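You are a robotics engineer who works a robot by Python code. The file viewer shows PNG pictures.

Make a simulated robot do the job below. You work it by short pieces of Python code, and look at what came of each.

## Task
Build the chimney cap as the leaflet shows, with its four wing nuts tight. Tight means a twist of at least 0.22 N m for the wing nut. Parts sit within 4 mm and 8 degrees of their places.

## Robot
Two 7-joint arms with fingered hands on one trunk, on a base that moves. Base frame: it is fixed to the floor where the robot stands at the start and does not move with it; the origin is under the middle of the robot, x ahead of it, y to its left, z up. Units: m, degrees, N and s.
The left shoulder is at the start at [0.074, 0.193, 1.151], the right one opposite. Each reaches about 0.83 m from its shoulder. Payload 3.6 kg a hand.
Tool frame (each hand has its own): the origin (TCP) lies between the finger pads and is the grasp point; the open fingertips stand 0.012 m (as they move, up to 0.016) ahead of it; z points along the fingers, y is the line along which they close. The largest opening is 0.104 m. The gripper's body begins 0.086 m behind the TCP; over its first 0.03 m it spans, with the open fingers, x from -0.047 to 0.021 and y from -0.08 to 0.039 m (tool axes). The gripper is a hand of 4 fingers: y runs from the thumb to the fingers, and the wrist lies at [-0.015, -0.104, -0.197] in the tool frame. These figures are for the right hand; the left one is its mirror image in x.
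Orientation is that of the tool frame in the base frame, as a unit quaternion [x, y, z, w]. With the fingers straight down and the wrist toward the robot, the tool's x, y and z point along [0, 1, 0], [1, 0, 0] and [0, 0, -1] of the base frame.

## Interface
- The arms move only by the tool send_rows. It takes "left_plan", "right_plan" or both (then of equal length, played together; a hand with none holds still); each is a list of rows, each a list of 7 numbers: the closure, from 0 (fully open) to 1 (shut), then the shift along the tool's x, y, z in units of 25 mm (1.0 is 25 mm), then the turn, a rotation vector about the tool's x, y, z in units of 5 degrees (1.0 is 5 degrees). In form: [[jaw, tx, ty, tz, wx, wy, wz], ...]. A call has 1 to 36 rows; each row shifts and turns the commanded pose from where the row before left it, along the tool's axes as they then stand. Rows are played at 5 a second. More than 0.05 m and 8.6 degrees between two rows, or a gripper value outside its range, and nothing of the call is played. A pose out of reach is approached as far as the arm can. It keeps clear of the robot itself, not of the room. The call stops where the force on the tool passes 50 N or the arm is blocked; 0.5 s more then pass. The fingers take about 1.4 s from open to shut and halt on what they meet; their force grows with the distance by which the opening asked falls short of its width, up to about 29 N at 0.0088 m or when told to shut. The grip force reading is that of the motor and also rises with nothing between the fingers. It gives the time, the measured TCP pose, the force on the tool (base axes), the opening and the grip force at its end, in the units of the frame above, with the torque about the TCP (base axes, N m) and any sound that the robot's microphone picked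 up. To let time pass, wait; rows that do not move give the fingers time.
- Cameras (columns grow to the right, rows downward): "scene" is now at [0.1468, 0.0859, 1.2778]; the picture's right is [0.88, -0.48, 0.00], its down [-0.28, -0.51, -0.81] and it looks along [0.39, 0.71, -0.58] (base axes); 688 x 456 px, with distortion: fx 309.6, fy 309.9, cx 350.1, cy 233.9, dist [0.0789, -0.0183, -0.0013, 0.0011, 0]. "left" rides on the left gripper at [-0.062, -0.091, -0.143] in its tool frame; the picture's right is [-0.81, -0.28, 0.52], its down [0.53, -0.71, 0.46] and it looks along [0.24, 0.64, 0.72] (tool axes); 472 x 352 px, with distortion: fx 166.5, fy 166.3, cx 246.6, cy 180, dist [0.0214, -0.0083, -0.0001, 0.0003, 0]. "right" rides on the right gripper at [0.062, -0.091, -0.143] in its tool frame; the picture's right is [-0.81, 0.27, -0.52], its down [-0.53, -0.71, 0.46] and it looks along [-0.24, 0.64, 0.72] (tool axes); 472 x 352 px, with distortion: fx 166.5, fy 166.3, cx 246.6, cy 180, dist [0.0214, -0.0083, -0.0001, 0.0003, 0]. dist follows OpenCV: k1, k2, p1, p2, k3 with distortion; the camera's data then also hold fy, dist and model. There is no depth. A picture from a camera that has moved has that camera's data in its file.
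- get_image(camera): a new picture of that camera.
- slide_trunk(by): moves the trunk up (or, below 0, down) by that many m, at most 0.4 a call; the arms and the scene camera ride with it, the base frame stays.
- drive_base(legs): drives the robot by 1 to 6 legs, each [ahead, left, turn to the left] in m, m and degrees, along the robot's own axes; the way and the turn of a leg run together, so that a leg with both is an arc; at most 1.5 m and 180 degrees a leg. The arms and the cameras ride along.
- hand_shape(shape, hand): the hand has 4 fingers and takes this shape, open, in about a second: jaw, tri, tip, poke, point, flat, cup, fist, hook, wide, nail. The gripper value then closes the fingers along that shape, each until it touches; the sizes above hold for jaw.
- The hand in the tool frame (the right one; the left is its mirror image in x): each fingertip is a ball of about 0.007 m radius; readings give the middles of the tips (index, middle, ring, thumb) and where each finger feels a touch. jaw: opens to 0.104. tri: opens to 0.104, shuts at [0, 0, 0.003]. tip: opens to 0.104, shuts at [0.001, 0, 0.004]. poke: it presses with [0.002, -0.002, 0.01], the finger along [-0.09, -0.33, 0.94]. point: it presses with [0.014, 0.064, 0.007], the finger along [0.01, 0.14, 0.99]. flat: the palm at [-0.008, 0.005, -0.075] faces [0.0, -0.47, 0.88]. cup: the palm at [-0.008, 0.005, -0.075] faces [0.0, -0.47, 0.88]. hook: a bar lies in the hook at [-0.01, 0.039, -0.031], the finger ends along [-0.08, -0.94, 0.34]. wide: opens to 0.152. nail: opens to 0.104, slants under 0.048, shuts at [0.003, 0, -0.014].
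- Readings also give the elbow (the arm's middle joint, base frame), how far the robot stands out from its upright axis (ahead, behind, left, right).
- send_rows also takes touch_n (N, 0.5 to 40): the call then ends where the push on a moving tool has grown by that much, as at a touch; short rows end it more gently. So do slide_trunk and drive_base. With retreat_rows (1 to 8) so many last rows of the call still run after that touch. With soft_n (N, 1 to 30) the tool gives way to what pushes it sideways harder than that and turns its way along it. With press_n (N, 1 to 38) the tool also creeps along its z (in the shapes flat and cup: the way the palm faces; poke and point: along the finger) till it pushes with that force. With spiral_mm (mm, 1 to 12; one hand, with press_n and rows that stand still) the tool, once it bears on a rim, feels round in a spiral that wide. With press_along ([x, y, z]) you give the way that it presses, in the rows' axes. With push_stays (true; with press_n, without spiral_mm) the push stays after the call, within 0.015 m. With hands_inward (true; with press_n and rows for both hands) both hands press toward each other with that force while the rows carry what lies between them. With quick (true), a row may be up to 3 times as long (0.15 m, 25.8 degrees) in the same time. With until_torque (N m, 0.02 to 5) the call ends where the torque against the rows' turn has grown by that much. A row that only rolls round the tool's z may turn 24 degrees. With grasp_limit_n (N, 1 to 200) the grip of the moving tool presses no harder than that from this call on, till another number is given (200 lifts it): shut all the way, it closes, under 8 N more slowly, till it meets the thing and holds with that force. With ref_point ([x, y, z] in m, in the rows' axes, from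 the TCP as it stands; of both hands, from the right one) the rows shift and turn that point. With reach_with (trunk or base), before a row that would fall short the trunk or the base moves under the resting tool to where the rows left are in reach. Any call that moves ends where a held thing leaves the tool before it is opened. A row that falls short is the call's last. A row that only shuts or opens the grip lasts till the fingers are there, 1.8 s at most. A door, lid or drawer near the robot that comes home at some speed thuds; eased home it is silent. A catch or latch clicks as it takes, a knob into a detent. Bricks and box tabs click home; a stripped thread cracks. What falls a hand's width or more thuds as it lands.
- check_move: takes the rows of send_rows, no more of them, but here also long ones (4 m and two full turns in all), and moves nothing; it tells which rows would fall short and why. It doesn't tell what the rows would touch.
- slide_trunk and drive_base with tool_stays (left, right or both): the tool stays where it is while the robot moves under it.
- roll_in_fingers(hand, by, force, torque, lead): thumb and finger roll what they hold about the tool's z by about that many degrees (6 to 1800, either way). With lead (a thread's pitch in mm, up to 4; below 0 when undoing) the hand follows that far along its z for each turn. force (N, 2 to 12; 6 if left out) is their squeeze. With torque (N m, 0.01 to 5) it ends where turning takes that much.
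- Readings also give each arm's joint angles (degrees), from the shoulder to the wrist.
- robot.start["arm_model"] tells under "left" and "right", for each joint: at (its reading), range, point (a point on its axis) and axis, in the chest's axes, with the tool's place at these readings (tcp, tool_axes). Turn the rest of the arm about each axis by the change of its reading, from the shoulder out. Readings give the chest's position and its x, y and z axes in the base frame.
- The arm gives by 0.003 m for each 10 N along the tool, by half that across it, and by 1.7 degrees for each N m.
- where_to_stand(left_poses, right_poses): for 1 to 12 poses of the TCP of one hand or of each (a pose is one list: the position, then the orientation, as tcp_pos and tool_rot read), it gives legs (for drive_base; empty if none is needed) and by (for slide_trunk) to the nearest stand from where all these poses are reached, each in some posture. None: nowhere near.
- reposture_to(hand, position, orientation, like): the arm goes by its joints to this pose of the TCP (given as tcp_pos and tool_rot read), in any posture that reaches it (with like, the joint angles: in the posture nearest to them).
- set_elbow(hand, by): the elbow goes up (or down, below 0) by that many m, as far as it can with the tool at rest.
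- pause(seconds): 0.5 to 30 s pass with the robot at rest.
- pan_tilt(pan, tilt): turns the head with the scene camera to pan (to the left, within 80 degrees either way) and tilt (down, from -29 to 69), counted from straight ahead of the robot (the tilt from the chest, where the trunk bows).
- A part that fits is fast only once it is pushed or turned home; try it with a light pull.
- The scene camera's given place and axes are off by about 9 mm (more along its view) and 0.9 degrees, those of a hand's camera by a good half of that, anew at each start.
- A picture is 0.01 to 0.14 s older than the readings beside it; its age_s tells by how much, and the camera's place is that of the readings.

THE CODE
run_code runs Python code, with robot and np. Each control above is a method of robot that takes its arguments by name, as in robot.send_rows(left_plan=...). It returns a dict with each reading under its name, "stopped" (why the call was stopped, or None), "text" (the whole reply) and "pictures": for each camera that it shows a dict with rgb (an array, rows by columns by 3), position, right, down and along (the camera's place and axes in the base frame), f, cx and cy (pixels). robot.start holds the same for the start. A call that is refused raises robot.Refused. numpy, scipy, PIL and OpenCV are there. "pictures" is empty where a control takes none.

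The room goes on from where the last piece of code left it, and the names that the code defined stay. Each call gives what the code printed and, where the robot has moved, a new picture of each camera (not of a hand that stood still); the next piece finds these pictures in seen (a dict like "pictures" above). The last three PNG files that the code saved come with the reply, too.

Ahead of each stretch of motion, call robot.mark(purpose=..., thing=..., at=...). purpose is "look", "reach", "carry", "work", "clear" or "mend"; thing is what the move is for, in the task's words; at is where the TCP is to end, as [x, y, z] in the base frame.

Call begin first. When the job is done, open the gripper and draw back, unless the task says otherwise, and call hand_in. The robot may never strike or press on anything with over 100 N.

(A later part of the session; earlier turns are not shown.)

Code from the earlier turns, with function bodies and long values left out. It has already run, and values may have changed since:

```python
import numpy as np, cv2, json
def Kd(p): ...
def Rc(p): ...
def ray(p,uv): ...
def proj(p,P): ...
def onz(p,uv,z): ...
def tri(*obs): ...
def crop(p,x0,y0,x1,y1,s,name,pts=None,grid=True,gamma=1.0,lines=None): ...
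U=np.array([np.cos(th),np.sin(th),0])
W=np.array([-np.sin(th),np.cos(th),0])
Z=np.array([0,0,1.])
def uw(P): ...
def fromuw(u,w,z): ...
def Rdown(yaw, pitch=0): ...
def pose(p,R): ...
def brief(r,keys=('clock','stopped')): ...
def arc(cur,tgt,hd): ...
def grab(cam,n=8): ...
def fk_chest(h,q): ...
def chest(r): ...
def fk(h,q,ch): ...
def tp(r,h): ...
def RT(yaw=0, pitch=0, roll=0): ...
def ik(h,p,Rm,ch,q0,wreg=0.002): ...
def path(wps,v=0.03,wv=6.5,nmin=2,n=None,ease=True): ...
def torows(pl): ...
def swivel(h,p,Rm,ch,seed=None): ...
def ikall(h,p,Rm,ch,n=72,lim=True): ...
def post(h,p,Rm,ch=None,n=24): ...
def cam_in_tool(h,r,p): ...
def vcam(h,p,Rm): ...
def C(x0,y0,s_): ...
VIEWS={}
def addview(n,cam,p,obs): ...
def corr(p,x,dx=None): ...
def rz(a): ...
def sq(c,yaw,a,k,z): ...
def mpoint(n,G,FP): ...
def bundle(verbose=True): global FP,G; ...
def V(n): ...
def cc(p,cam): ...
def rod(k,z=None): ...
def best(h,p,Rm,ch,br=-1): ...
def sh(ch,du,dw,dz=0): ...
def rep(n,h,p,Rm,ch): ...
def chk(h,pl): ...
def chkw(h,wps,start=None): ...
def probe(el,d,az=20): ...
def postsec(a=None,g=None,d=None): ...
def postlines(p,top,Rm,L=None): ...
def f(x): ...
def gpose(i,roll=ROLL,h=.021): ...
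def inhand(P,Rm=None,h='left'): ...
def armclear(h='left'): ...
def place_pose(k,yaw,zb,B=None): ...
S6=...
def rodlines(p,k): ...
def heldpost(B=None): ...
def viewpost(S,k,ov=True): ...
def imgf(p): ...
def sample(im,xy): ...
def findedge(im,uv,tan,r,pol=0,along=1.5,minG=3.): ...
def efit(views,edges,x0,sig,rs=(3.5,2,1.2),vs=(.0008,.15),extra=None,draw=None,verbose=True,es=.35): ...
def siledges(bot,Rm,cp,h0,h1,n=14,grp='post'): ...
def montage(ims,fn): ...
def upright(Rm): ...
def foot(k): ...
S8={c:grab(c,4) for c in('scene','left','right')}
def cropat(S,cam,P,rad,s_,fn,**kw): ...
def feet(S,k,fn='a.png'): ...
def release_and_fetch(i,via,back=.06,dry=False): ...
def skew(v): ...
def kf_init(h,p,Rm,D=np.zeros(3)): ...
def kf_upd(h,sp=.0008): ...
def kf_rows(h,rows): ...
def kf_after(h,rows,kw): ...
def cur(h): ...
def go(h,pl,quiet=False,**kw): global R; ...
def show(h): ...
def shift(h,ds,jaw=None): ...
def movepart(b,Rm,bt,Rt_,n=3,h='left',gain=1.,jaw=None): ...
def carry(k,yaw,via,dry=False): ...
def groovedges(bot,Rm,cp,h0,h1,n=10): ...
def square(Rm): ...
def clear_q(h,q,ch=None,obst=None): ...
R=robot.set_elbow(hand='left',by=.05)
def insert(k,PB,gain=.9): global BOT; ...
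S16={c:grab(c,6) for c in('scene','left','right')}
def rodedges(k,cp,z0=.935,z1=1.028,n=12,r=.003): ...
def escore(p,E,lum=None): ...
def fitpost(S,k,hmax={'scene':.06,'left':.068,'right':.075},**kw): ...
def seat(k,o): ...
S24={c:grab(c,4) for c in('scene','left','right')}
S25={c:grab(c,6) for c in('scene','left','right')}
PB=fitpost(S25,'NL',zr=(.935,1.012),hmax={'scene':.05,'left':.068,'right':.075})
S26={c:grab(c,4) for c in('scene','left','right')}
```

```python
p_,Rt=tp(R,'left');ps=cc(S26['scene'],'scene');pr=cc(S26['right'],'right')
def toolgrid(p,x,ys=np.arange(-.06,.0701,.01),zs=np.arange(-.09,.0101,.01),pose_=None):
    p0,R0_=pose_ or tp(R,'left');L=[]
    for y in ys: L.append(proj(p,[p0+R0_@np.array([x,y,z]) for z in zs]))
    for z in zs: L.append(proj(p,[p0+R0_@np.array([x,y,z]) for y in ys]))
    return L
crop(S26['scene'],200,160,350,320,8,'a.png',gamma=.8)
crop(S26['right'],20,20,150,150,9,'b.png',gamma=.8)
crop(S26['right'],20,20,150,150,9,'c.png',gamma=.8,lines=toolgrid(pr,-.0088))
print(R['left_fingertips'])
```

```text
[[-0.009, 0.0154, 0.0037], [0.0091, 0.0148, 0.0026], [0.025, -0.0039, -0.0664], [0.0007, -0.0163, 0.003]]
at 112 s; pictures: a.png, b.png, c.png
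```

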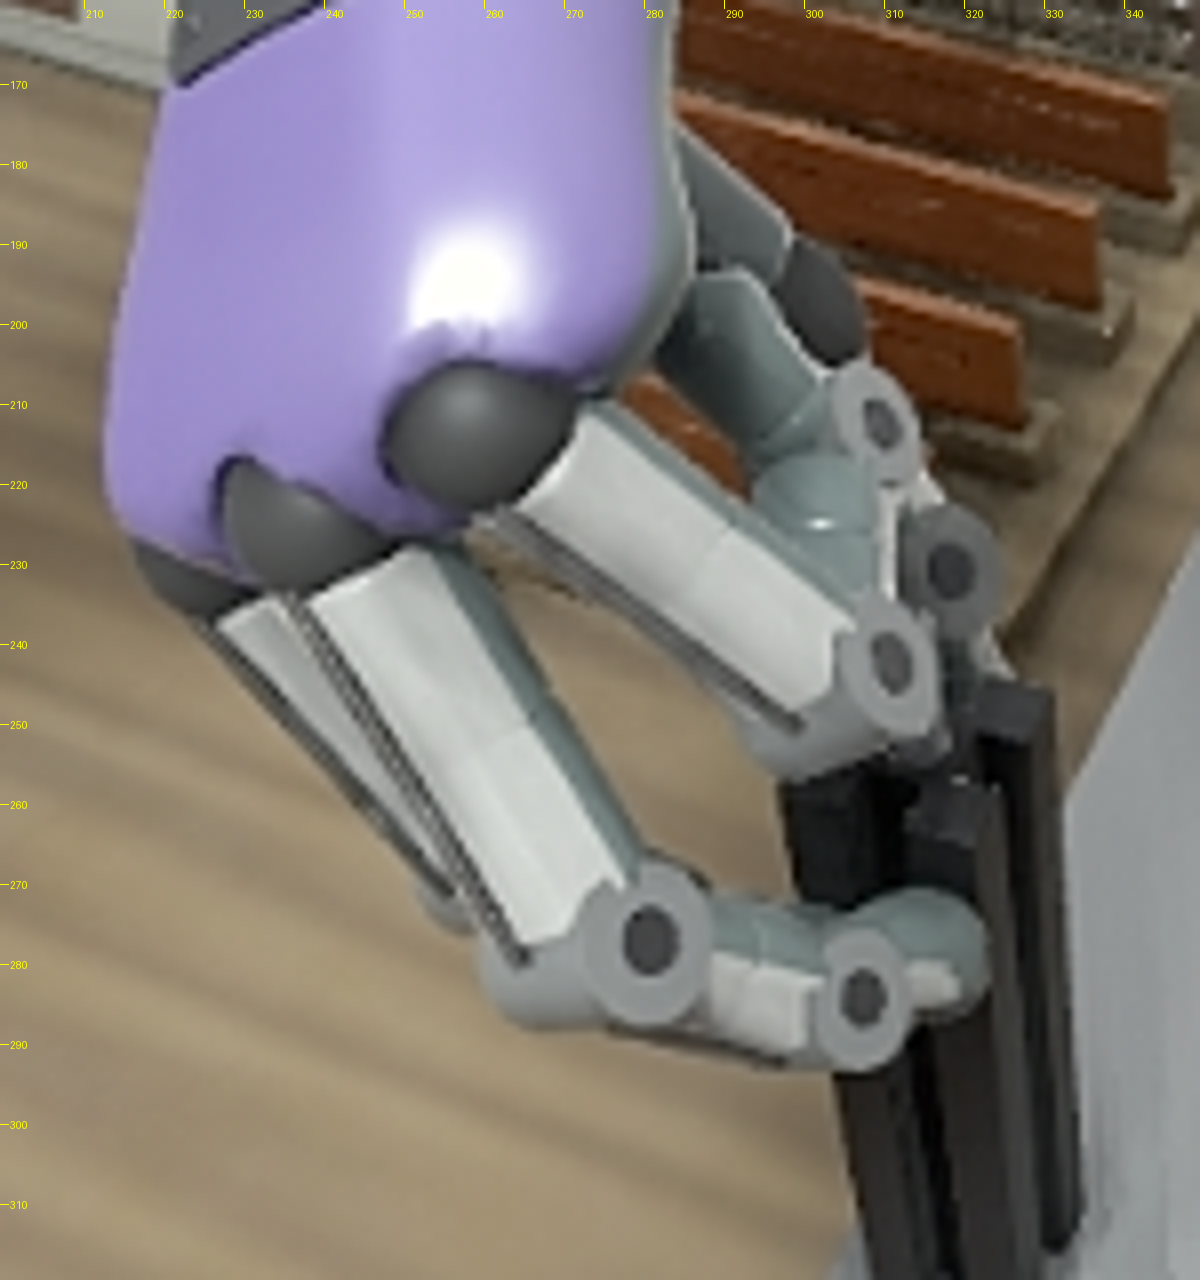

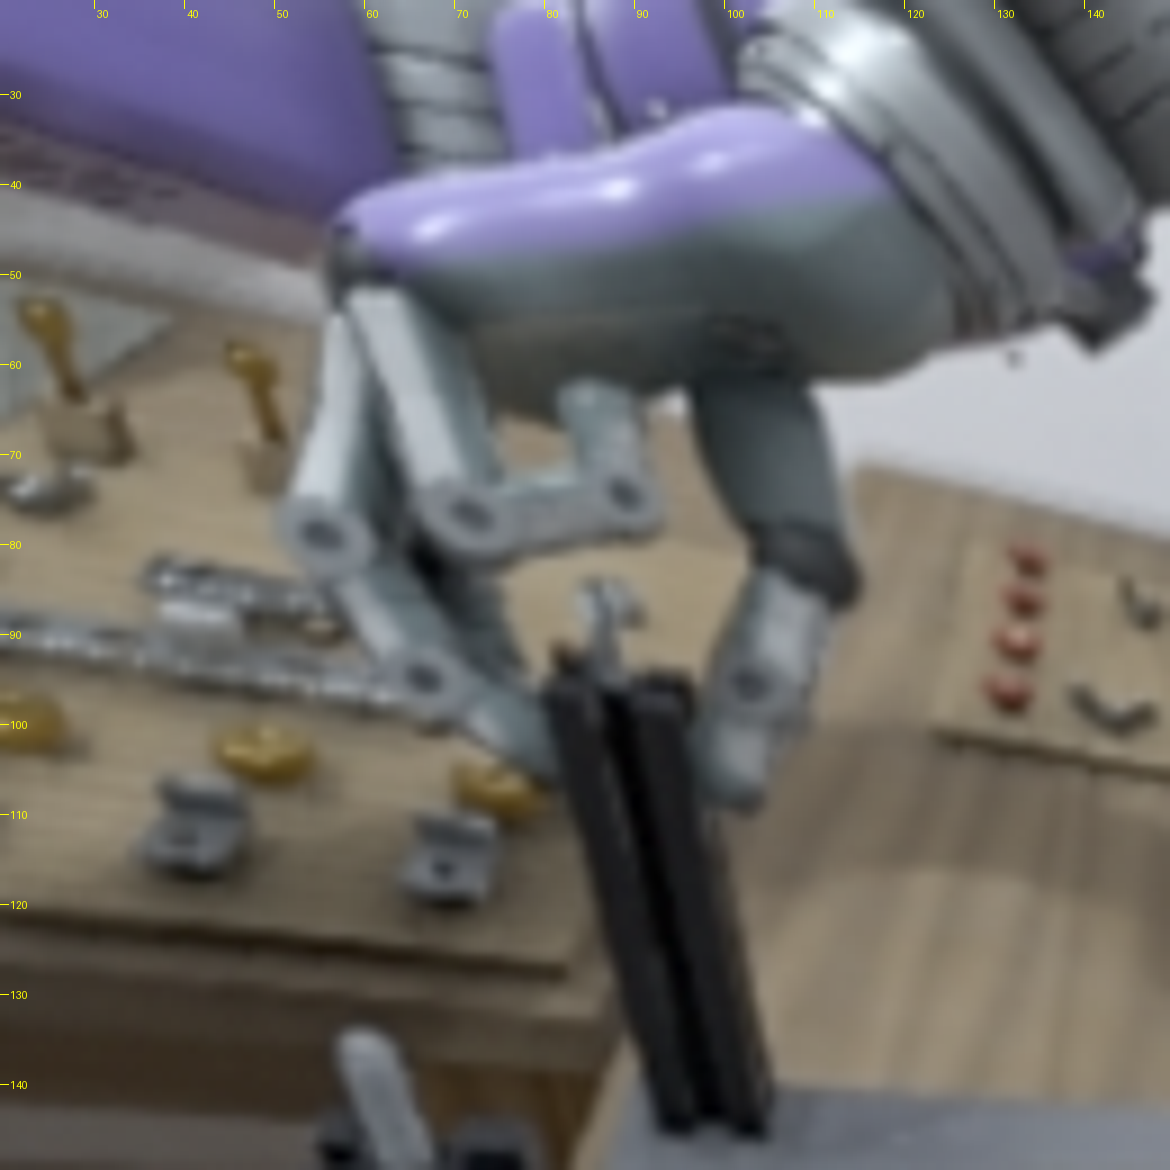

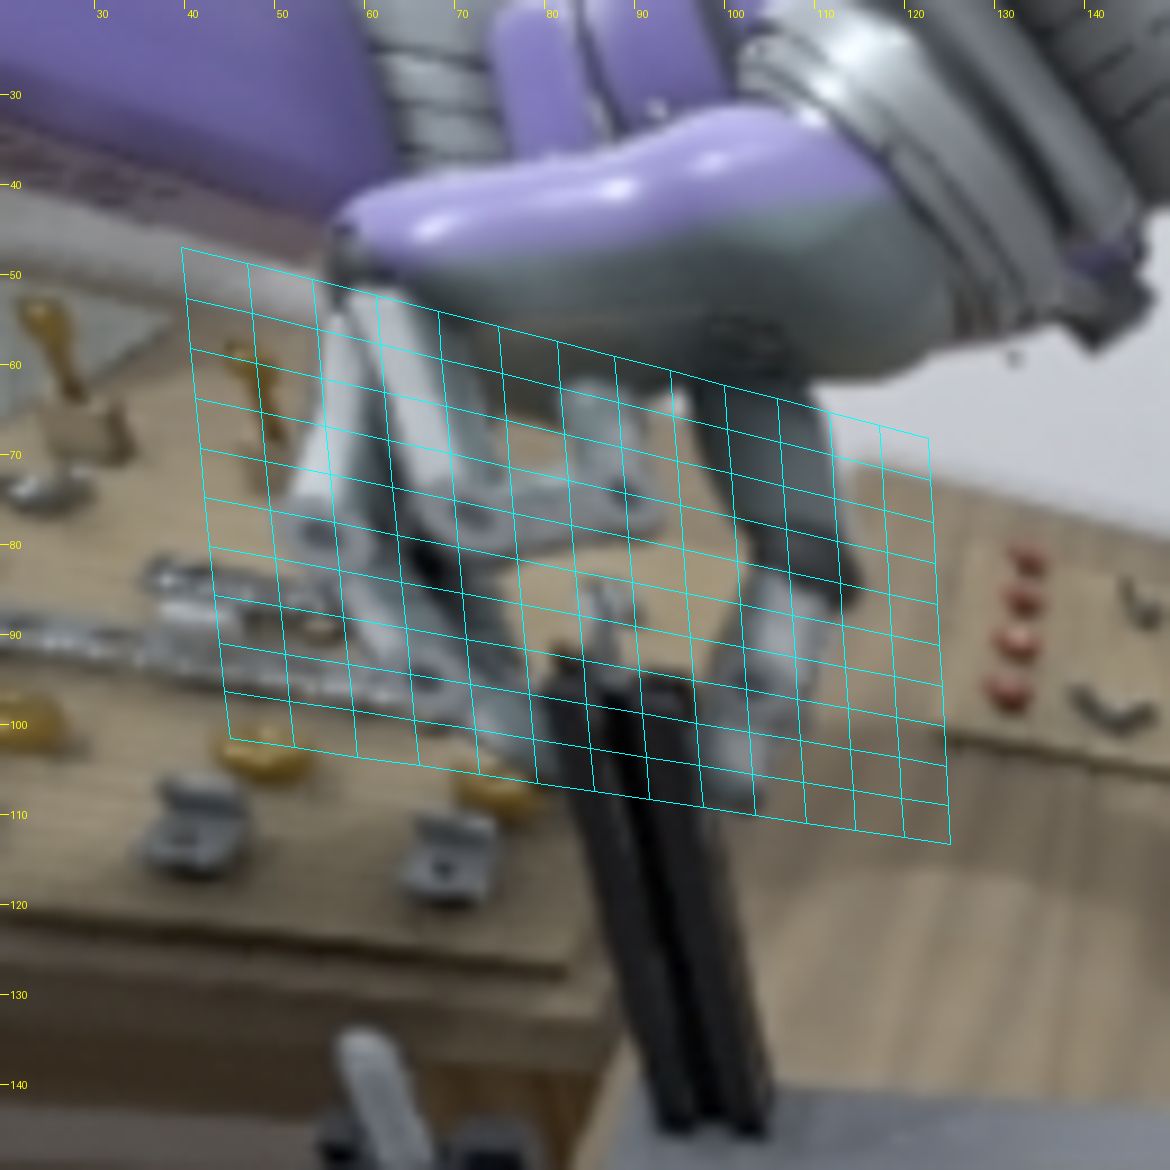

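```python
ca=C(200,160,8);cb=C(20,20,9)
for n,a,b in[('PIP',(650,940),(320,537)),('DIP',(862,998),(425,680)),('thumbIP',(951,570),(752,687)),('ringPIP',(891,663),(473,515)),('ringDIP',(882,425),(625,495)),('MCP',(312,525),(355,262)),('thumbMCP',(820,290),(805,565))]:
    X,e=tri((ps,ca(*a)),(pr,cb(*b)));print(n,(Rt.T@(X-p_)*1000).round(1),e)
crop(S8['left'],225,230,472,352,6,'a.png',gamma=.8)
crop(S6['left'],280,235,472,352,7,'b.png',gamma=.8)
```

```text
PIP [ 19.   44.9 -30. ] [array([0.1, 0.8]), array([ 0.3, -0.2])]
DIP [17.8 31.2 -4.5] [array([0.1, 0.4]), array([ 0.2, -0.1])]
thumbIP [ 11.  -23.8 -17. ] [array([0.1, 0.4]), array([ 0.1, -0.1])]
ringPIP [ 39.3  16.7 -35. ] [array([0. , 0.1]), array([ 0., -0.])]
ringDIP [ 34.6  -7.1 -47.2] [array([0. , 0.3]), array([ 0.1, -0.1])]
MCP [ 20.1  37.6 -82.9] [array([-0.7, -4.3]), array([-1.1,  1.2])]
thumbMCP [  9.7 -36.  -49.2] [array([0.3, 2.1]), array([ 0.5, -0.7])]
at 112 s; pictures: a.png, b.png
```

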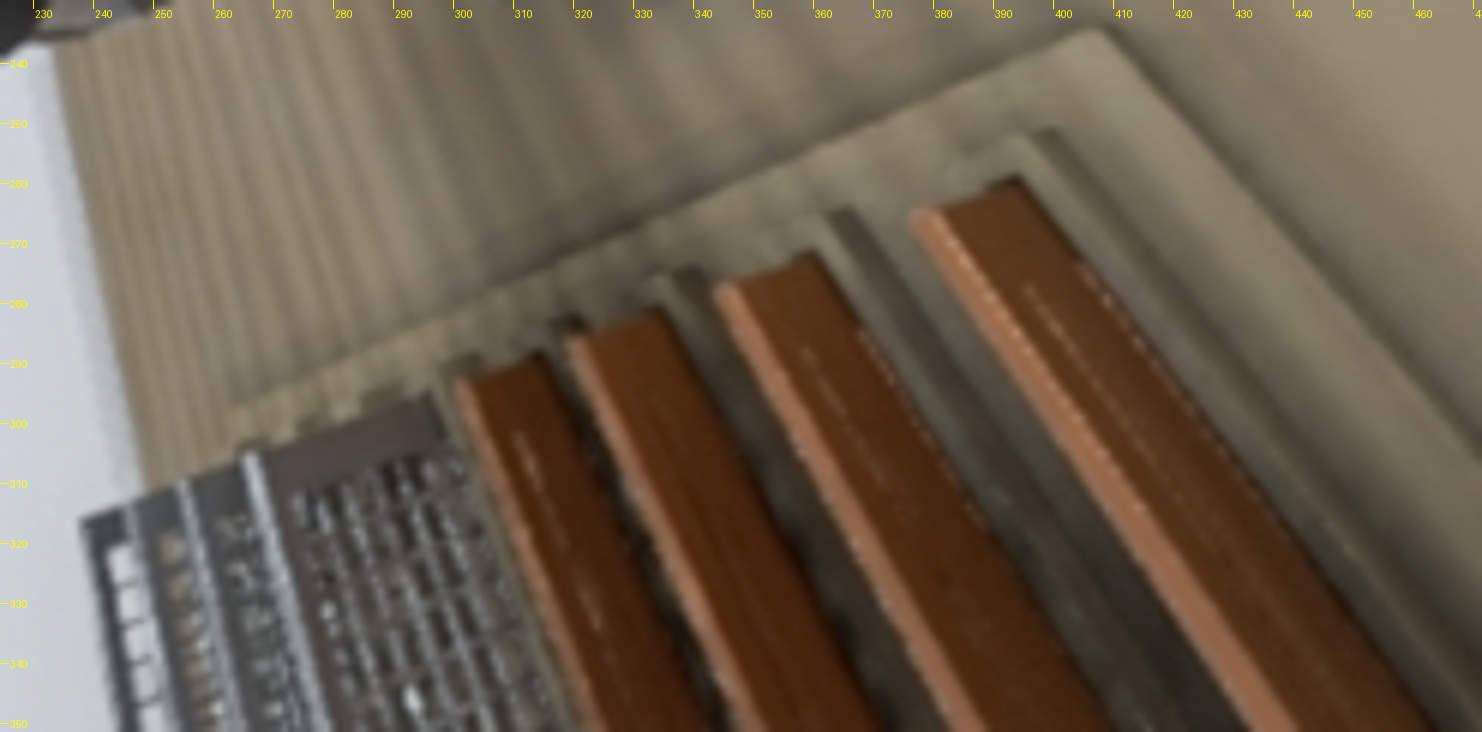

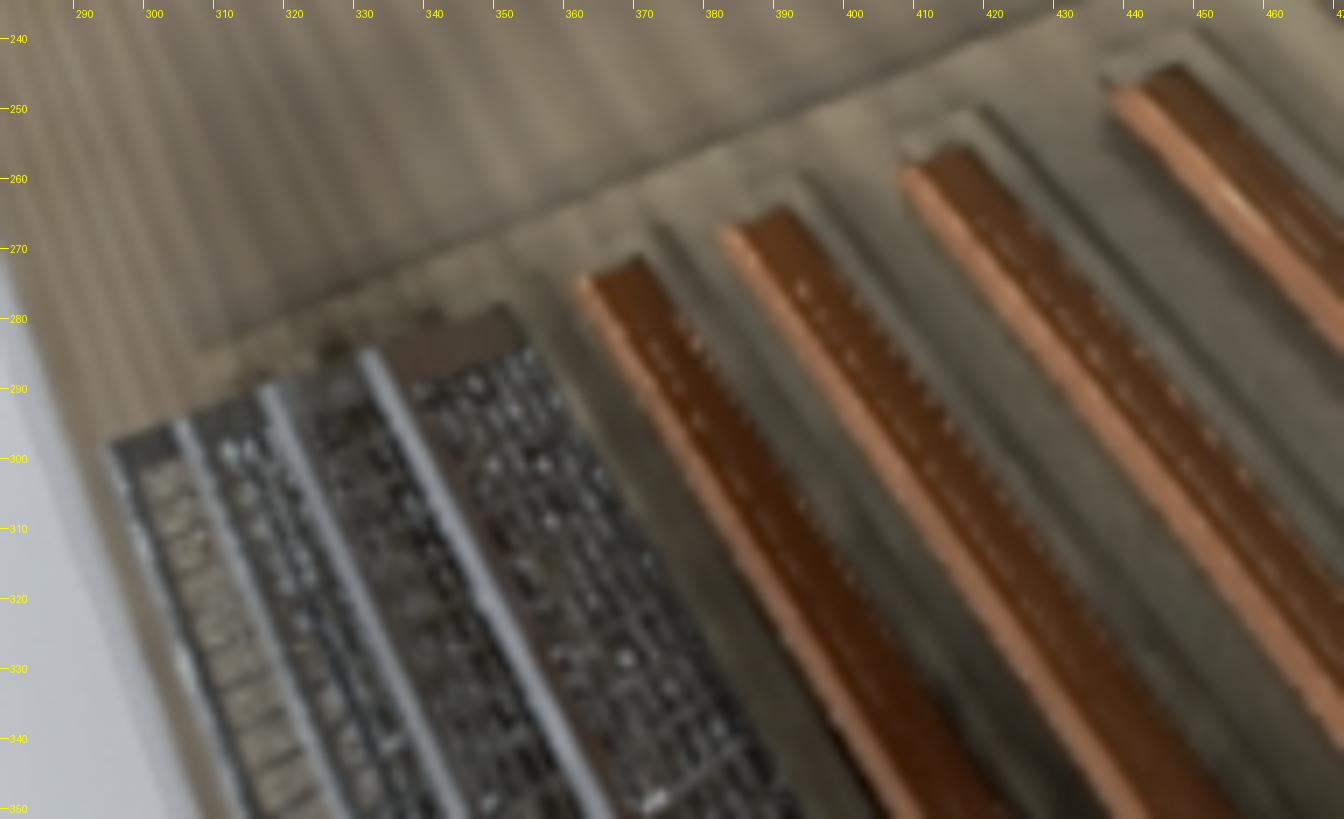

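```python
c=C(225,230,6)
addview('l8','left',S8['left'],{'s1R':c(926,213),'s2R':c(724,287),'s3R':c(574,340),'s4R':c(463,381),'m1R':c(249,451),'m2R':c(183,479),'m3R':c(131,501),'m4R':c(83,518),'rackNR':c(1093,25)})
c=C(280,235,7)
addview('l6','left',S6['left'],{'s1R':c(1122,92),'s2R':c(906,167),'s3R':c(730,229),'s4R':c(583,281),'m1R':c(368,347),'m2R':c(268,386),'m3R':c(181,420),'m4R':c(111,443)})
c3=C(205,90,7)
VIEWS['s2'][2].update({'s2R':c3(858,771),'s3R':c3(926,667),'s4R':c3(989,574),'m2R':c3(1105,285),'m3R':c3(1156,213)})
crop(S6['left'],260,0,472,235,5,'a.png');crop(S8['left'],180,0,400,235,5,'b.png');crop(S16['left'],300,0,472,352,3,'c.png')
```

```text
at 112 s; pictures: a.png, b.png, c.png
```

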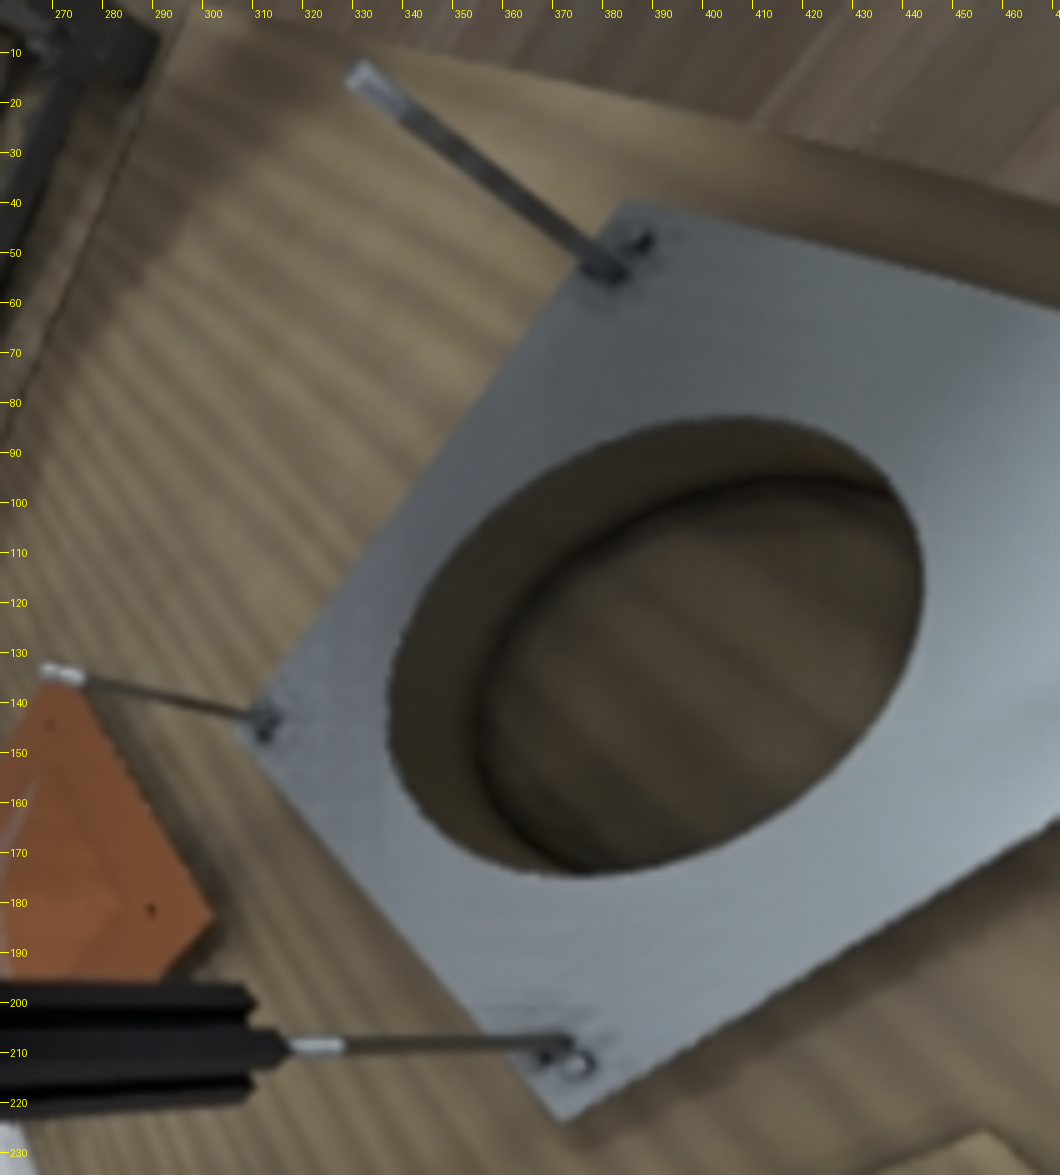

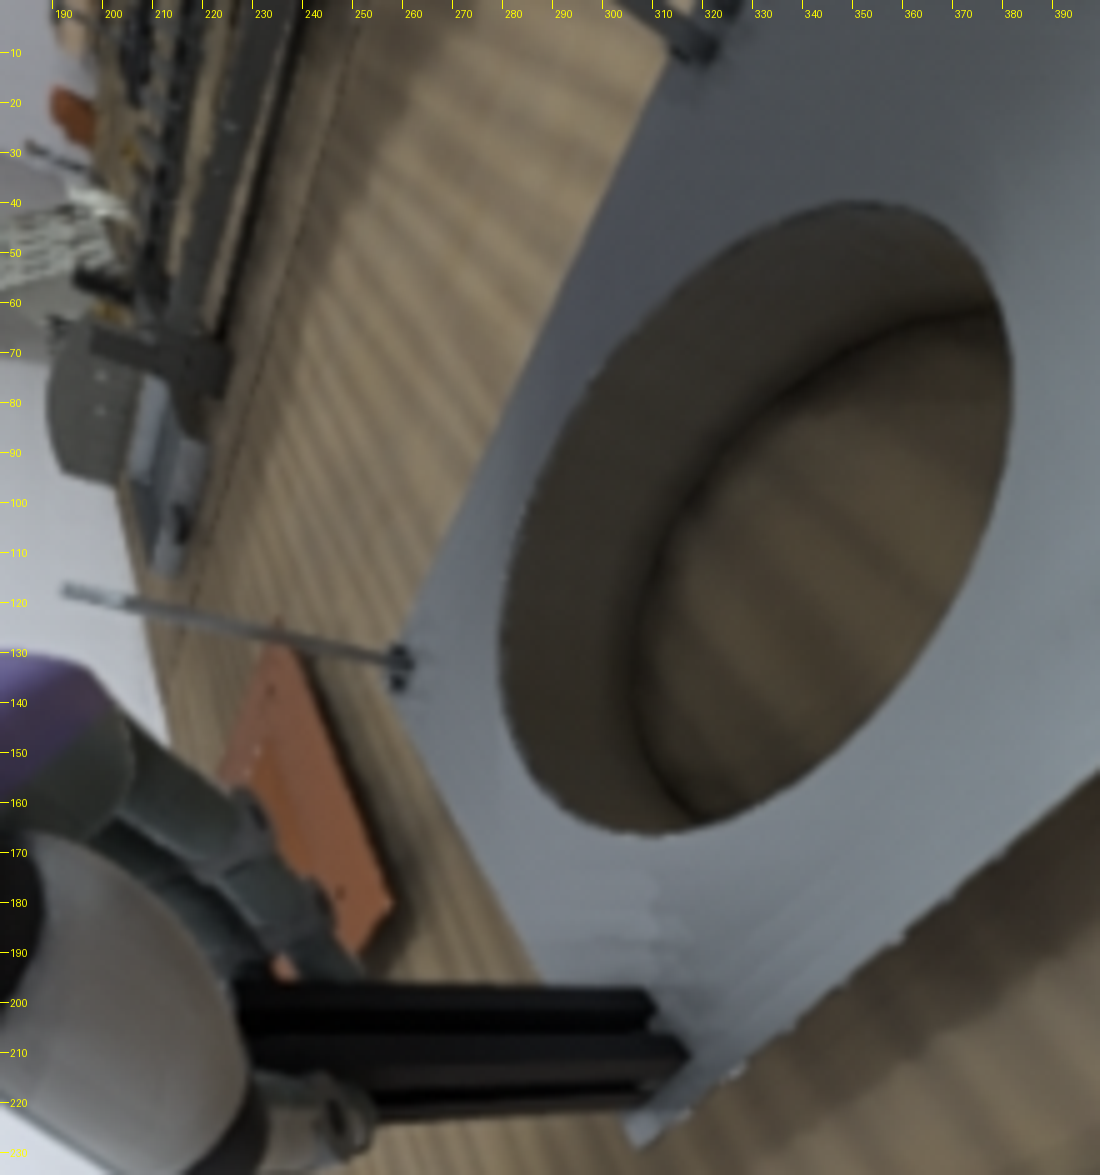

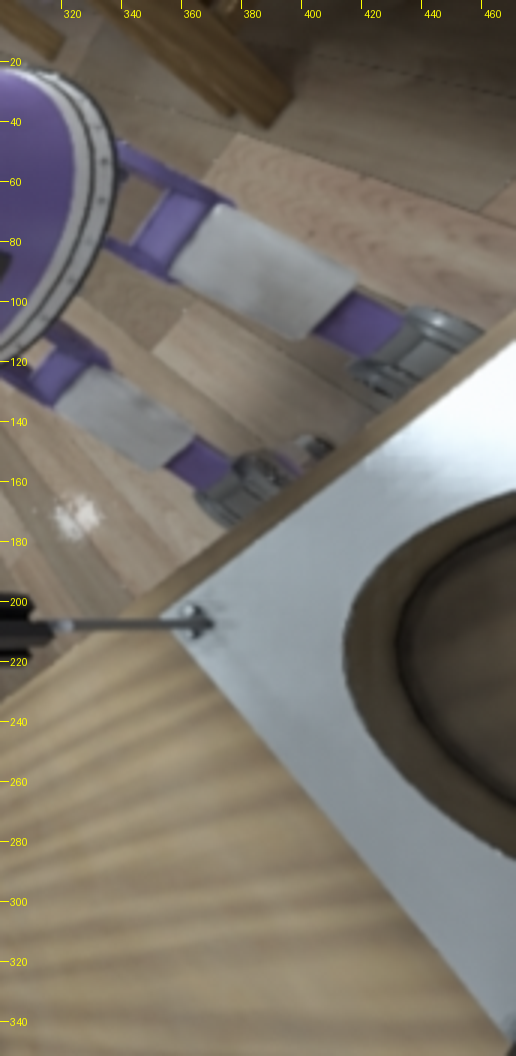

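```python
c=C(260,0,5)
VIEWS['l6'][2].update({'pNR':c(625,198),'pFR':c(230,731),'pFL':c(563,1123),'tNR':c(356,73),'tFR':c(42,668),'rNL':c(217,915),'hNL':c(151,910),'hNR':c(50,724),'rackNR':c(988,1128)})
c=C(180,0,5)
VIEWS['l8'][2].update({'pFL':c(636,1149),'pFR':c(382,681),'tFR':c(62,589),'rNL':c(396,903),'hNL':c(339,893),'hNR':c(270,691)})
bundle()
```

```text
s0 rms 0.33 {'bNL': [0.3, 0.9], 'bFR': [-0.9, 0.5]}
r0 rms 0.35 {}
l0 rms 0.38 {'leafR': [1.2, 0.0]}
r1 rms 0.3 {'leafR': [-1.0, 0.1]}
l1 rms 0.34 {'pNL': [-1.0, -0.1]}
s2 rms 0.27 {'rackNR': [0.5, -0.9]}
r2 rms 0.32 {'rNR': [-0.0, -0.9]}
l3 rms 0.22 {}
s1 rms 0.18 {}
l8 rms 0.39 {'pFL': [0.9, -0.2], 'rNL': [-1.4, -0.3]}
l6 rms 0.33 {}
{'bu': (np.float64(0.6184), np.float64(0.0006)), 'bw': (np.float64(0.3548), np.float64(0.0006)), 'byaw': (np.float64(2.2668), np.float64(0.0797)), 'pz': (np.float64(0.9151), np.float64(0.0012)), 'pa': (np.float64(0.1147), np.float64(0.0002)), 'b': (np.float64(0.095), np.float64(0.0002)), 'tz': (np.float64(1.0548), np.float64(0.0011)), 'ru': (np.float64(0.9623), np.float64(0.001)), 'rw': (np.float64(0.1583), np.float64(0.0008)), 'ryaw': (np.float64(-0.6062), np.float64(0.0922)), 'rz': (np.float64(0.8809), np.float64(0.0013)), 'ra': (np.float64(0.1316), np.float64(0.0003))}
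scene [-9.0395  4.3156  5.5688] [ 0.3809 -0.1168 -0.7696]
left [ 3.5819  1.2226 -3.2341] [-0.4845  0.1496 -0.1685]
right [ 2.1052 -2.482   0.5001] [ 0.0522 -0.0457  0.3397]
s0 [ 0.3  0.3 -0. ] [ 0.05 -0.01  0.05]
r0 [-0.1 -0.1 -0.4] [-0.03 -0.1   0.07]
l0 [-0.1 -0.1 -0.2] [-0.15  0.   -0.07]
r1 [ 0.3 -0.1  0.1] [-0.03  0.02 -0.02]
l1 [-0.2  0.1 -0.2] [-0.02 -0.01 -0.06]
s2 [-0.5 -0.1 -0.1] [-0.02  0.03 -0.02]
r2 [-0.1  0.1  0.3] [ 0.07  0.07 -0.02]
l3 [1.  0.2 0. ] [ 0.13 -0.04  0.08]
s1 [ 0.1 -0.1  0.2] [-0.01 -0.03 -0.05]
l8 [-0.1 -0.4 -0.4] [0.02 0.01 0.02]
l6 [-0.3  0.3  0.8] [-0.03  0.05  0.01]
rackFR [1.0082 0.5181 0.8607]
m4R [0.9812 0.5356 0.9395]
m4L [0.9792 0.7093 0.9402]
s1L [0.6833 0.711  0.8986]
s1R [0.6829 0.536  0.8995]
trayFR [0.733  0.8633 0.8579]
leafR [0.7692 0.7525 0.8542]
rackNL [0.6574 0.727  0.8589]
rackNR [0.6582 0.5184 0.8601]
m1L [0.8514 0.7101 0.9392]
q1 [0.8082 0.8276 0.9245]
q2 [0.7747 0.8285 0.8641]
q3 [0.7733 0.8949 0.8661]
q4 [0.8077 0.8952 0.9249]
fr1 [0.8603 0.7611 1.0139]
fr2 [0.8144 0.7615 0.9368]
s2L [0.7252 0.7102 0.8996]
s3L [0.7673 0.7103 0.8996]
s4L [0.8109 0.7105 0.8992]
wa4 [0.5624 1.0914 0.8697]
wa3 [0.563  1.0275 0.8697]
wa2 [0.5628 0.9617 0.8702]
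m1R [0.8528 0.5348 0.9401]
trayNR [0.533  0.8579 0.8609]
wa1 [0.563  0.8968 0.8702]
pg1 [0.5628 0.8961 0.8732]
pg2 [0.5627 0.9613 0.8732]
pg3 [0.5629 1.0273 0.8723]
nut1 [0.6067 0.8921 0.8709]
nut2 [0.6528 0.9443 0.8687]
nut3 [0.66   1.0069 0.8676]
nut4 [0.62   1.0523 0.8703]
post1 [0.7023 0.8949 0.98  ]
fr3 [0.7716 0.7617 0.861 ]
s2R [0.7254 0.5359 0.9   ]
s3R [0.7674 0.5358 0.9011]
s4R [0.8111 0.5359 0.8998]
m2R [0.8963 0.5354 0.9395]
m3R [0.9413 0.536  0.938 ]
at 112 s; pictures: none, as the robot has not moved
```

```python
CH=chest(R)
SU=[.6831,.7253,.7674,.811];MU=[.8523,.8963,.9405,.9805];SW=.623
def side(n):
    a,b={'N':('NL','NR'),'F':('FL','FR'),'L':('NL','FL'),'R':('NR','FR')}[n];return (rod(a,0)+rod(b,0))/2
for i in range(3):
    rep(f'strip{i+1} -180','left',fromuw(SU[i],SW,.892),RT(-180),CH)
for n,yaw in(('N',-180),('F',0),('L',-90),('R',-90)):
    for z in(1.11,1.07,.948):
        Rm=RT(yaw+2.27);rep(f'{n} {z}','left',side(n)+Z*z,Rm,CH)
        b=best('left',side(n)+Z*z,Rm,CH)
        if b: print('      ',clear_q('left',b[0]))
for i in(0,3): rep(f'mesh{i+1}','left',fromuw(MU[i],SW,.932),RT(0),CH)
rep('strip4','left',fromuw(SU[3],SW,.892),RT(0,22),CH)
```

```text
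strip1 -180 [ 132.   38. -129.   66.  126. -102. -161.] el [0.53 0.68 1.19] wrist [0.79 0.61 1.09]
strip2 -180 [ 124.   30. -120.   46.  120. -110. -168.] el [0.55 0.64 1.16] wrist [0.83 0.61 1.09]
strip3 -180 none wrist [0.87 0.61 1.09]
N 1.11 [ 143.   26.  -91.  101.  150. -101.  -96.] el [0.54 0.61 1.27] wrist [0.63 0.34 1.31]
       {'NL': 0.226, 'FL': 0.266, 'FR': 0.278, 'NR': 0.285}
N 1.07 [140.  27. -93. 104. 146. -97. -97.] el [0.54 0.62 1.25] wrist [0.63 0.34 1.27]
       {'NL': 0.217, 'FL': 0.235, 'FR': 0.243, 'NR': 0.25}
N 0.948 [ 126.   27.  -99.  109.  131.  -88. -100.] el [0.56 0.62 1.18] wrist [0.63 0.34 1.14]
       {'NL': 0.133, 'FL': 0.147, 'FR': 0.148, 'NR': 0.16}
F 1.11 [144.  32. -90. 108.  77. -89.  79.] el [0.52 0.64 1.27] wrist [0.61 0.37 1.31]
       {'NL': 0.236, 'FL': 0.272, 'FR': 0.294, 'NR': 0.288}
F 1.07 [139.  33. -92. 112.  72. -87.  82.] el [0.53 0.65 1.25] wrist [0.61 0.37 1.27]
       {'NL': 0.215, 'FL': 0.24, 'FR': 0.261, 'NR': 0.254}
F 0.948 [115.  34. -86. 116.  51. -89.  85.] el [0.54 0.65 1.13] wrist [0.61 0.37 1.14]
       {'NL': 0.111, 'FL': 0.147, 'FR': 0.177, 'NR': 0.166}
L 1.11 [113.  54. -51. 110. 116. -90. -25.] el [0.47 0.74 1.15] wrist [0.63 0.55 1.31]
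       {'NL': 0.249, 'FL': 0.283, 'FR': 0.396, 'NR': 0.374}
L 1.07 [105.  55. -48. 113. 112. -88. -26.] el [0.47 0.75 1.12] wrist [0.63 0.55 1.27]
       {'NL': 0.243, 'FL': 0.25, 'FR': 0.372, 'NR': 0.374}
L 0.948 [ 73.  49. -31. 117.  93. -89. -33.] el [0.44 0.73 1.01] wrist [0.63 0.55 1.14]
       {'NL': 0.171, 'FL': 0.16, 'FR': 0.318, 'NR': 0.327}
R 1.11 [115.  22. -54. 102.  97. -87.  -6.] el [0.57 0.59 1.14] wrist [0.63 0.36 1.31]
       {'NL': 0.158, 'FL': 0.198, 'FR': 0.281, 'NR': 0.283}
R 1.07 [106.  21. -51. 106.  90. -89.  -6.] el [0.56 0.59 1.1 ] wrist [0.63 0.36 1.27]
       {'NL': 0.139, 'FL': 0.17, 'FR': 0.249, 'NR': 0.253}
R 0.948 [ 83.  19. -47. 110.  73. -90. -15.] el [0.52 0.58 0.99] wrist [0.63 0.36 1.14]
       {'NL': 0.067, 'FL': 0.12, 'FR': 0.16, 'NR': 0.177}
mesh1 [ 77.  24.  -4.  79.  24. -89.   0.] el [0.5  0.63 0.98] wrist [0.75 0.64 1.13]
mesh4 none wrist [0.88 0.64 1.13]
strip4 [ 49.  19.   9. 105.  22. -68.  -3.] el [0.39 0.61 0.89] wrist [0.64 0.64 1.04]
at 112 s; pictures: none, as the robot has not moved
```

```python
SZ=.8997;MZ=.9397
def clo(w): return float(np.clip(1-w/.1022,0,1))
p0,R0_,_=cur('left');RS=RT(-180)
GS=fromuw(SU[0],SW,SZ-.010+.0035)+RS[:,1]*.001
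pl=path([(p0,R0_,.6),(p0-R0_[:,2]*.03+Z*.012,R0_,.6),(p0-R0_[:,2]*.06+Z*.025,RT(-178,0,32),.6),(fromuw(.60,.57,1.06),RT(-180,0,15),.75),(GS+Z*.075,RS,clo(.014)),(GS+Z*.028,RS,clo(.014))],v=.03,wv=6)
r_=chk('left',pl+[(GS,RS,0)])
if 'every row' in r_['text']:
    robot.mark(purpose='clear',thing='post 4',at=(p0-R0_[:,2]*.06).tolist())
    go('left',[[.6,0,0,0,0,0,0]],quiet=True)
    robot.mark(purpose='reach',thing='strip 1',at=GS.tolist())
    go('left',pl);armclear();print(R['left_fingertips'],(uw(tp(R,'left')[0]-pl[-1][0])*1000).round(1))
    S27={c:grab(c,6) for c in('scene','left','right')}
def platelines(p,c,Rm,L=.1755,H=.04,T=.004):
    # c: middle of the top edge; Rm columns: along, across, up
    q=lambda i,j,k:c+Rm@np.array([i*L/2,j*T/2,-k*H])
    ln=lambda a,b:proj(p,np.linspace(a,b,8))
    return [ln(q(-1,j,k),q(1,j,k)) for j in(1,-1) for k in(0,1)]+[ln(q(i,j,0),q(i,j,1)) for i in(1,-1) for j in(1,-1)]
RACK=np.array([W,-U,Z]).T
if 'every row' in r_['text']:
    pp=cc(S27['left'],'left')
    crop(S27['left'],180,60,472,352,4,'a.png',gamma=.7)
    crop(S27['left'],180,60,472,352,4,'b.png',gamma=.7,lines=sum([platelines(pp,fromuw(u,SW,SZ),RACK,H=.028) for u in SU[:2]],[]))
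```

```text
CHECK: every row is in reach
t=117.2 stop=None left uw=[0.6833 0.6235 0.9207] F(uwz)=[ 0.1  0.5 -0.2] T=[-0.02 -0.02  0.03] w=0.0149 ff=0.0 q=[131.7, 41.2, -120.0, 67.8, 121.2, -108.0, -157.3]
   elbow [0.518 0.69  1.19 ] wrist [0.787 0.609 1.118] axis-to-rod {'NL': 0.23, 'FL': 0.185, 'FR': 0.358, 'NR': 0.371}
[[-0.0088, 0.0134, 0.0042], [0.0093, 0.0136, 0.0045], [0.0252, -0.0058, -0.0551], [0.0002, -0.0157, 0.0015]] [ 1.2  0.5 -0.5]
at 117 s; pictures: scene, left, a.png, b.png
```

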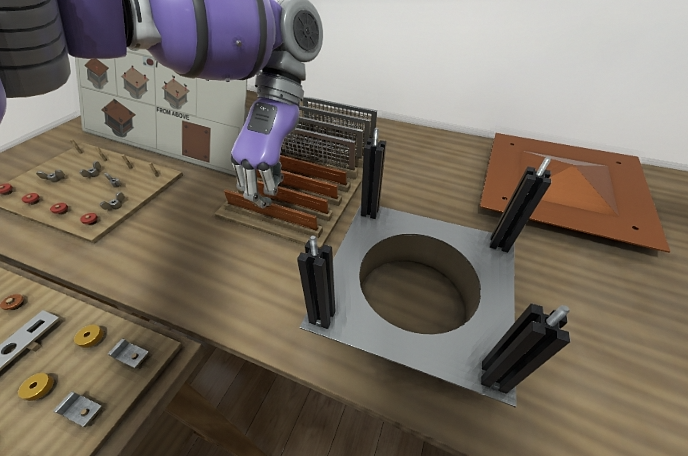

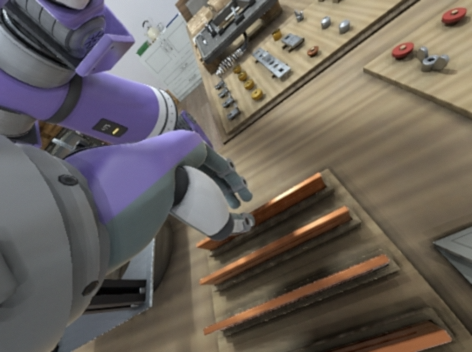

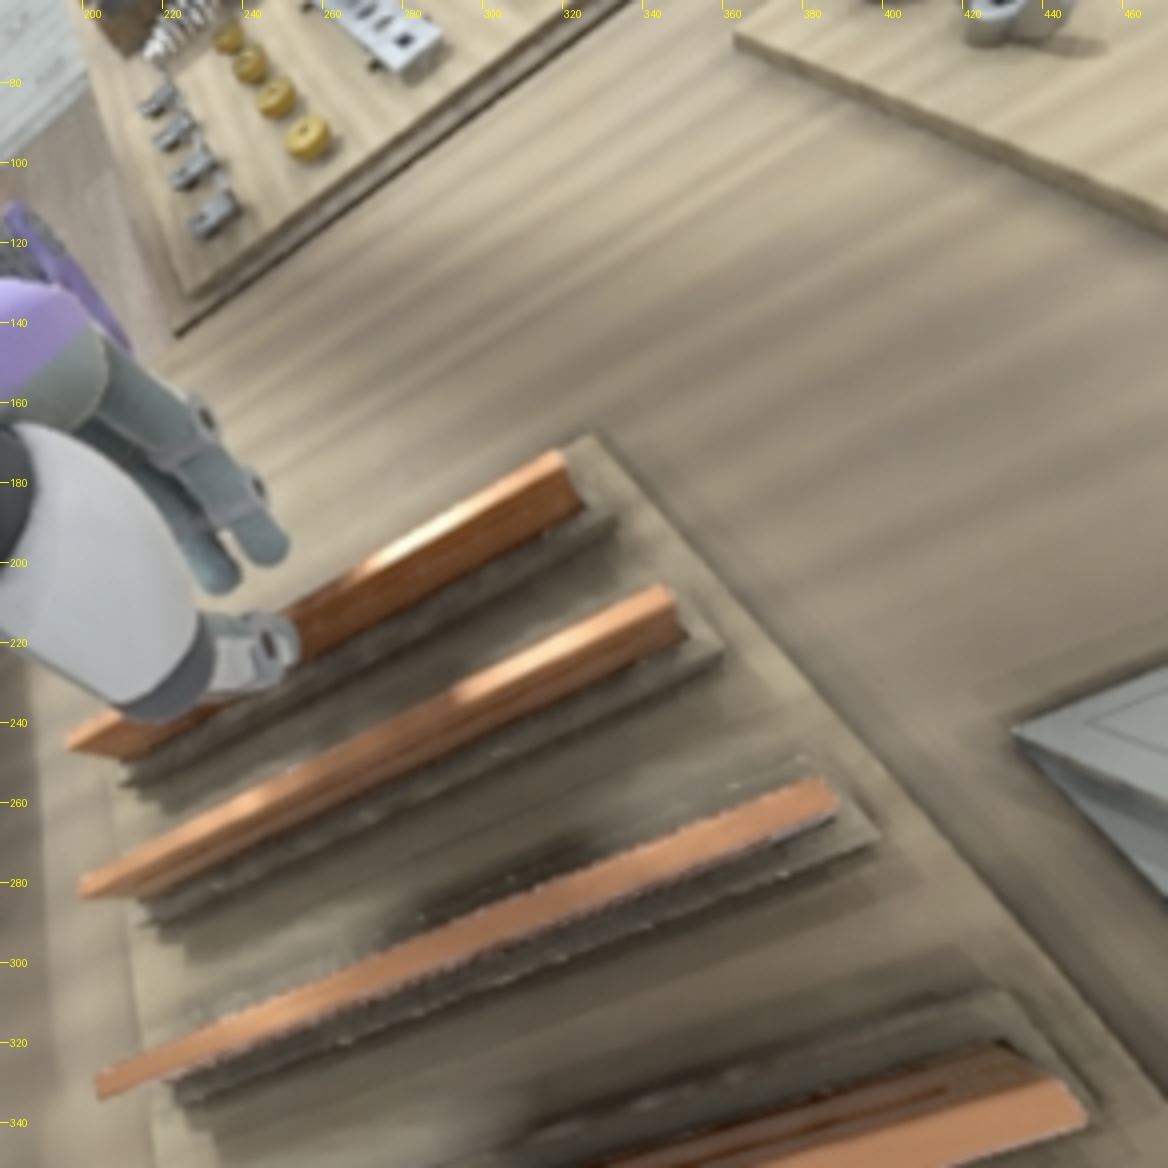

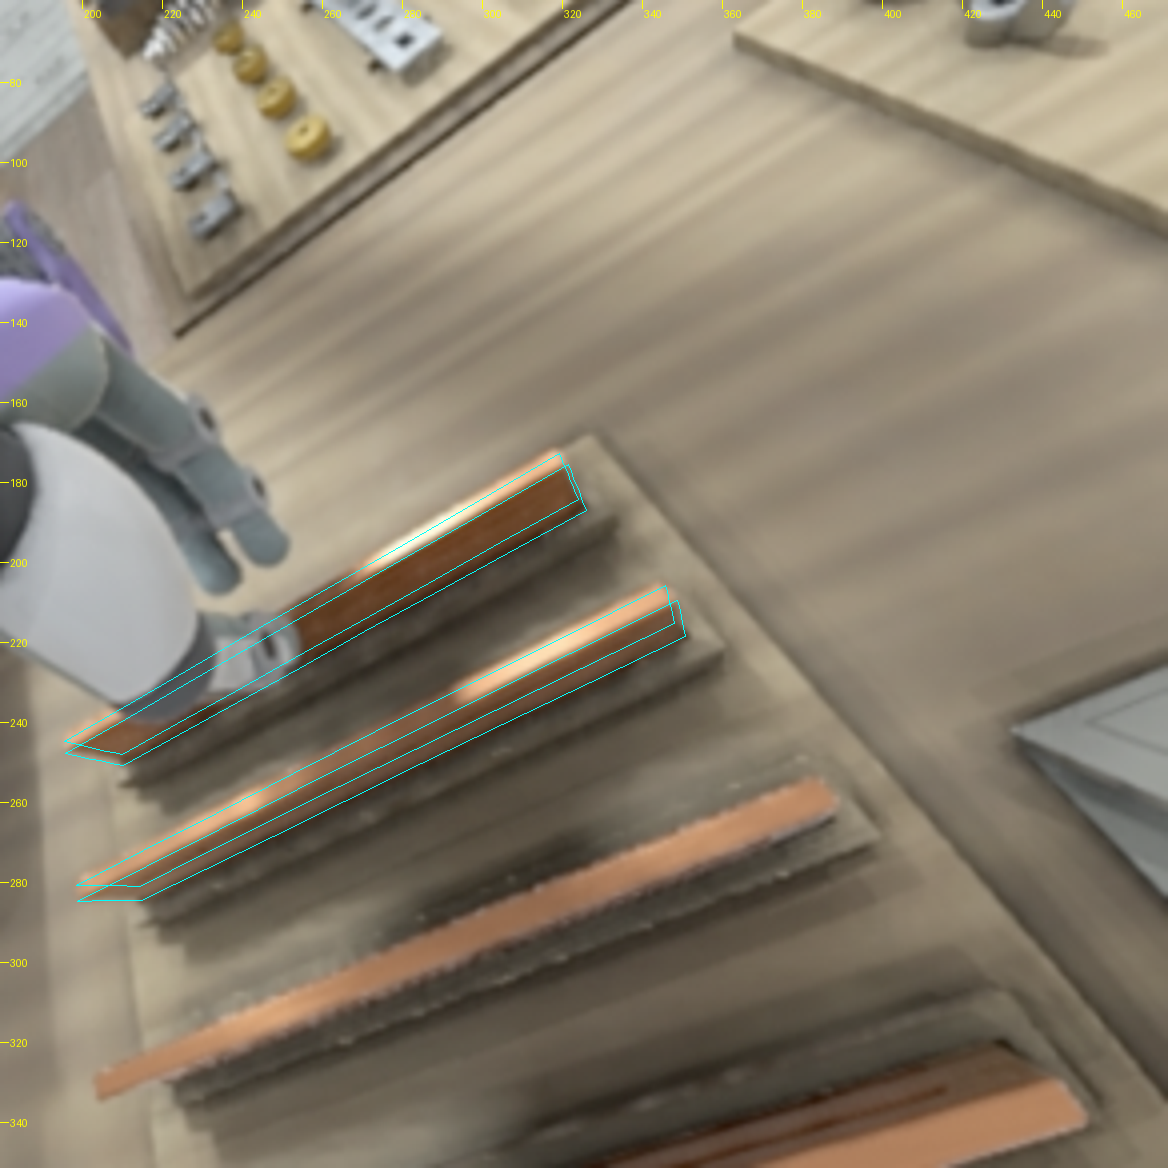

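```python
go('left',shift('left',[(-.0015,0,-.008),(0,0,-.01),(0,0,-.006),(0,0,-.004)]),touch_n=3)
if not R['stopped']:
    go('left',[[1,0,0,0,0,0,0]],grasp_limit_n=20);print(R['left_fingertips'])
    S28={c:grab(c,6) for c in('scene','left')}
    pp=cc(S28['left'],'left')
    crop(S28['left'],160,110,400,300,5,'a.png',gamma=.7,lines=sum([platelines(pp,fromuw(u,SW,SZ),RACK,H=.028,T=.005) for u in SU[:2]],[]))
    crop(S28['left'],160,110,400,300,5,'b.png',gamma=.7)
```

```text
t=118.7 stop=None left uw=[0.6809 0.6244 0.8932] F(uwz)=[-0.6  0.1 -0.7] T=[-0.03  0.01 -0.05] w=0.0131 ff=0.1 q=[127.4, 40.7, -120.2, 66.8, 119.9, -104.7, -158.3]
t=120.2 stop=None left uw=[0.681  0.6243 0.893 ] F(uwz)=[-0.1 -0.1  0.9] T=[0.03 0.02 0.03] w=0.0 ff=19.9 q=[127.4, 40.7, -120.2, 66.8, 119.9, -104.6, -158.2]
    left_mean force: [0.02, -0.14, 0.18]
    left_touch: [[-0.0105, 0.002, 0.0035], [0.0083, 0.0023, 0.003], -, [-0.0011, -0.0026, 0.0034]]
[[-0.0108, 0.0056, 0.0036], [0.008, 0.0068, 0.0034], [0.0252, -0.0076, -0.0618], [-0.0011, -0.0085, 0.0026]]
at 120 s; pictures: scene, left, a.png, b.png
```

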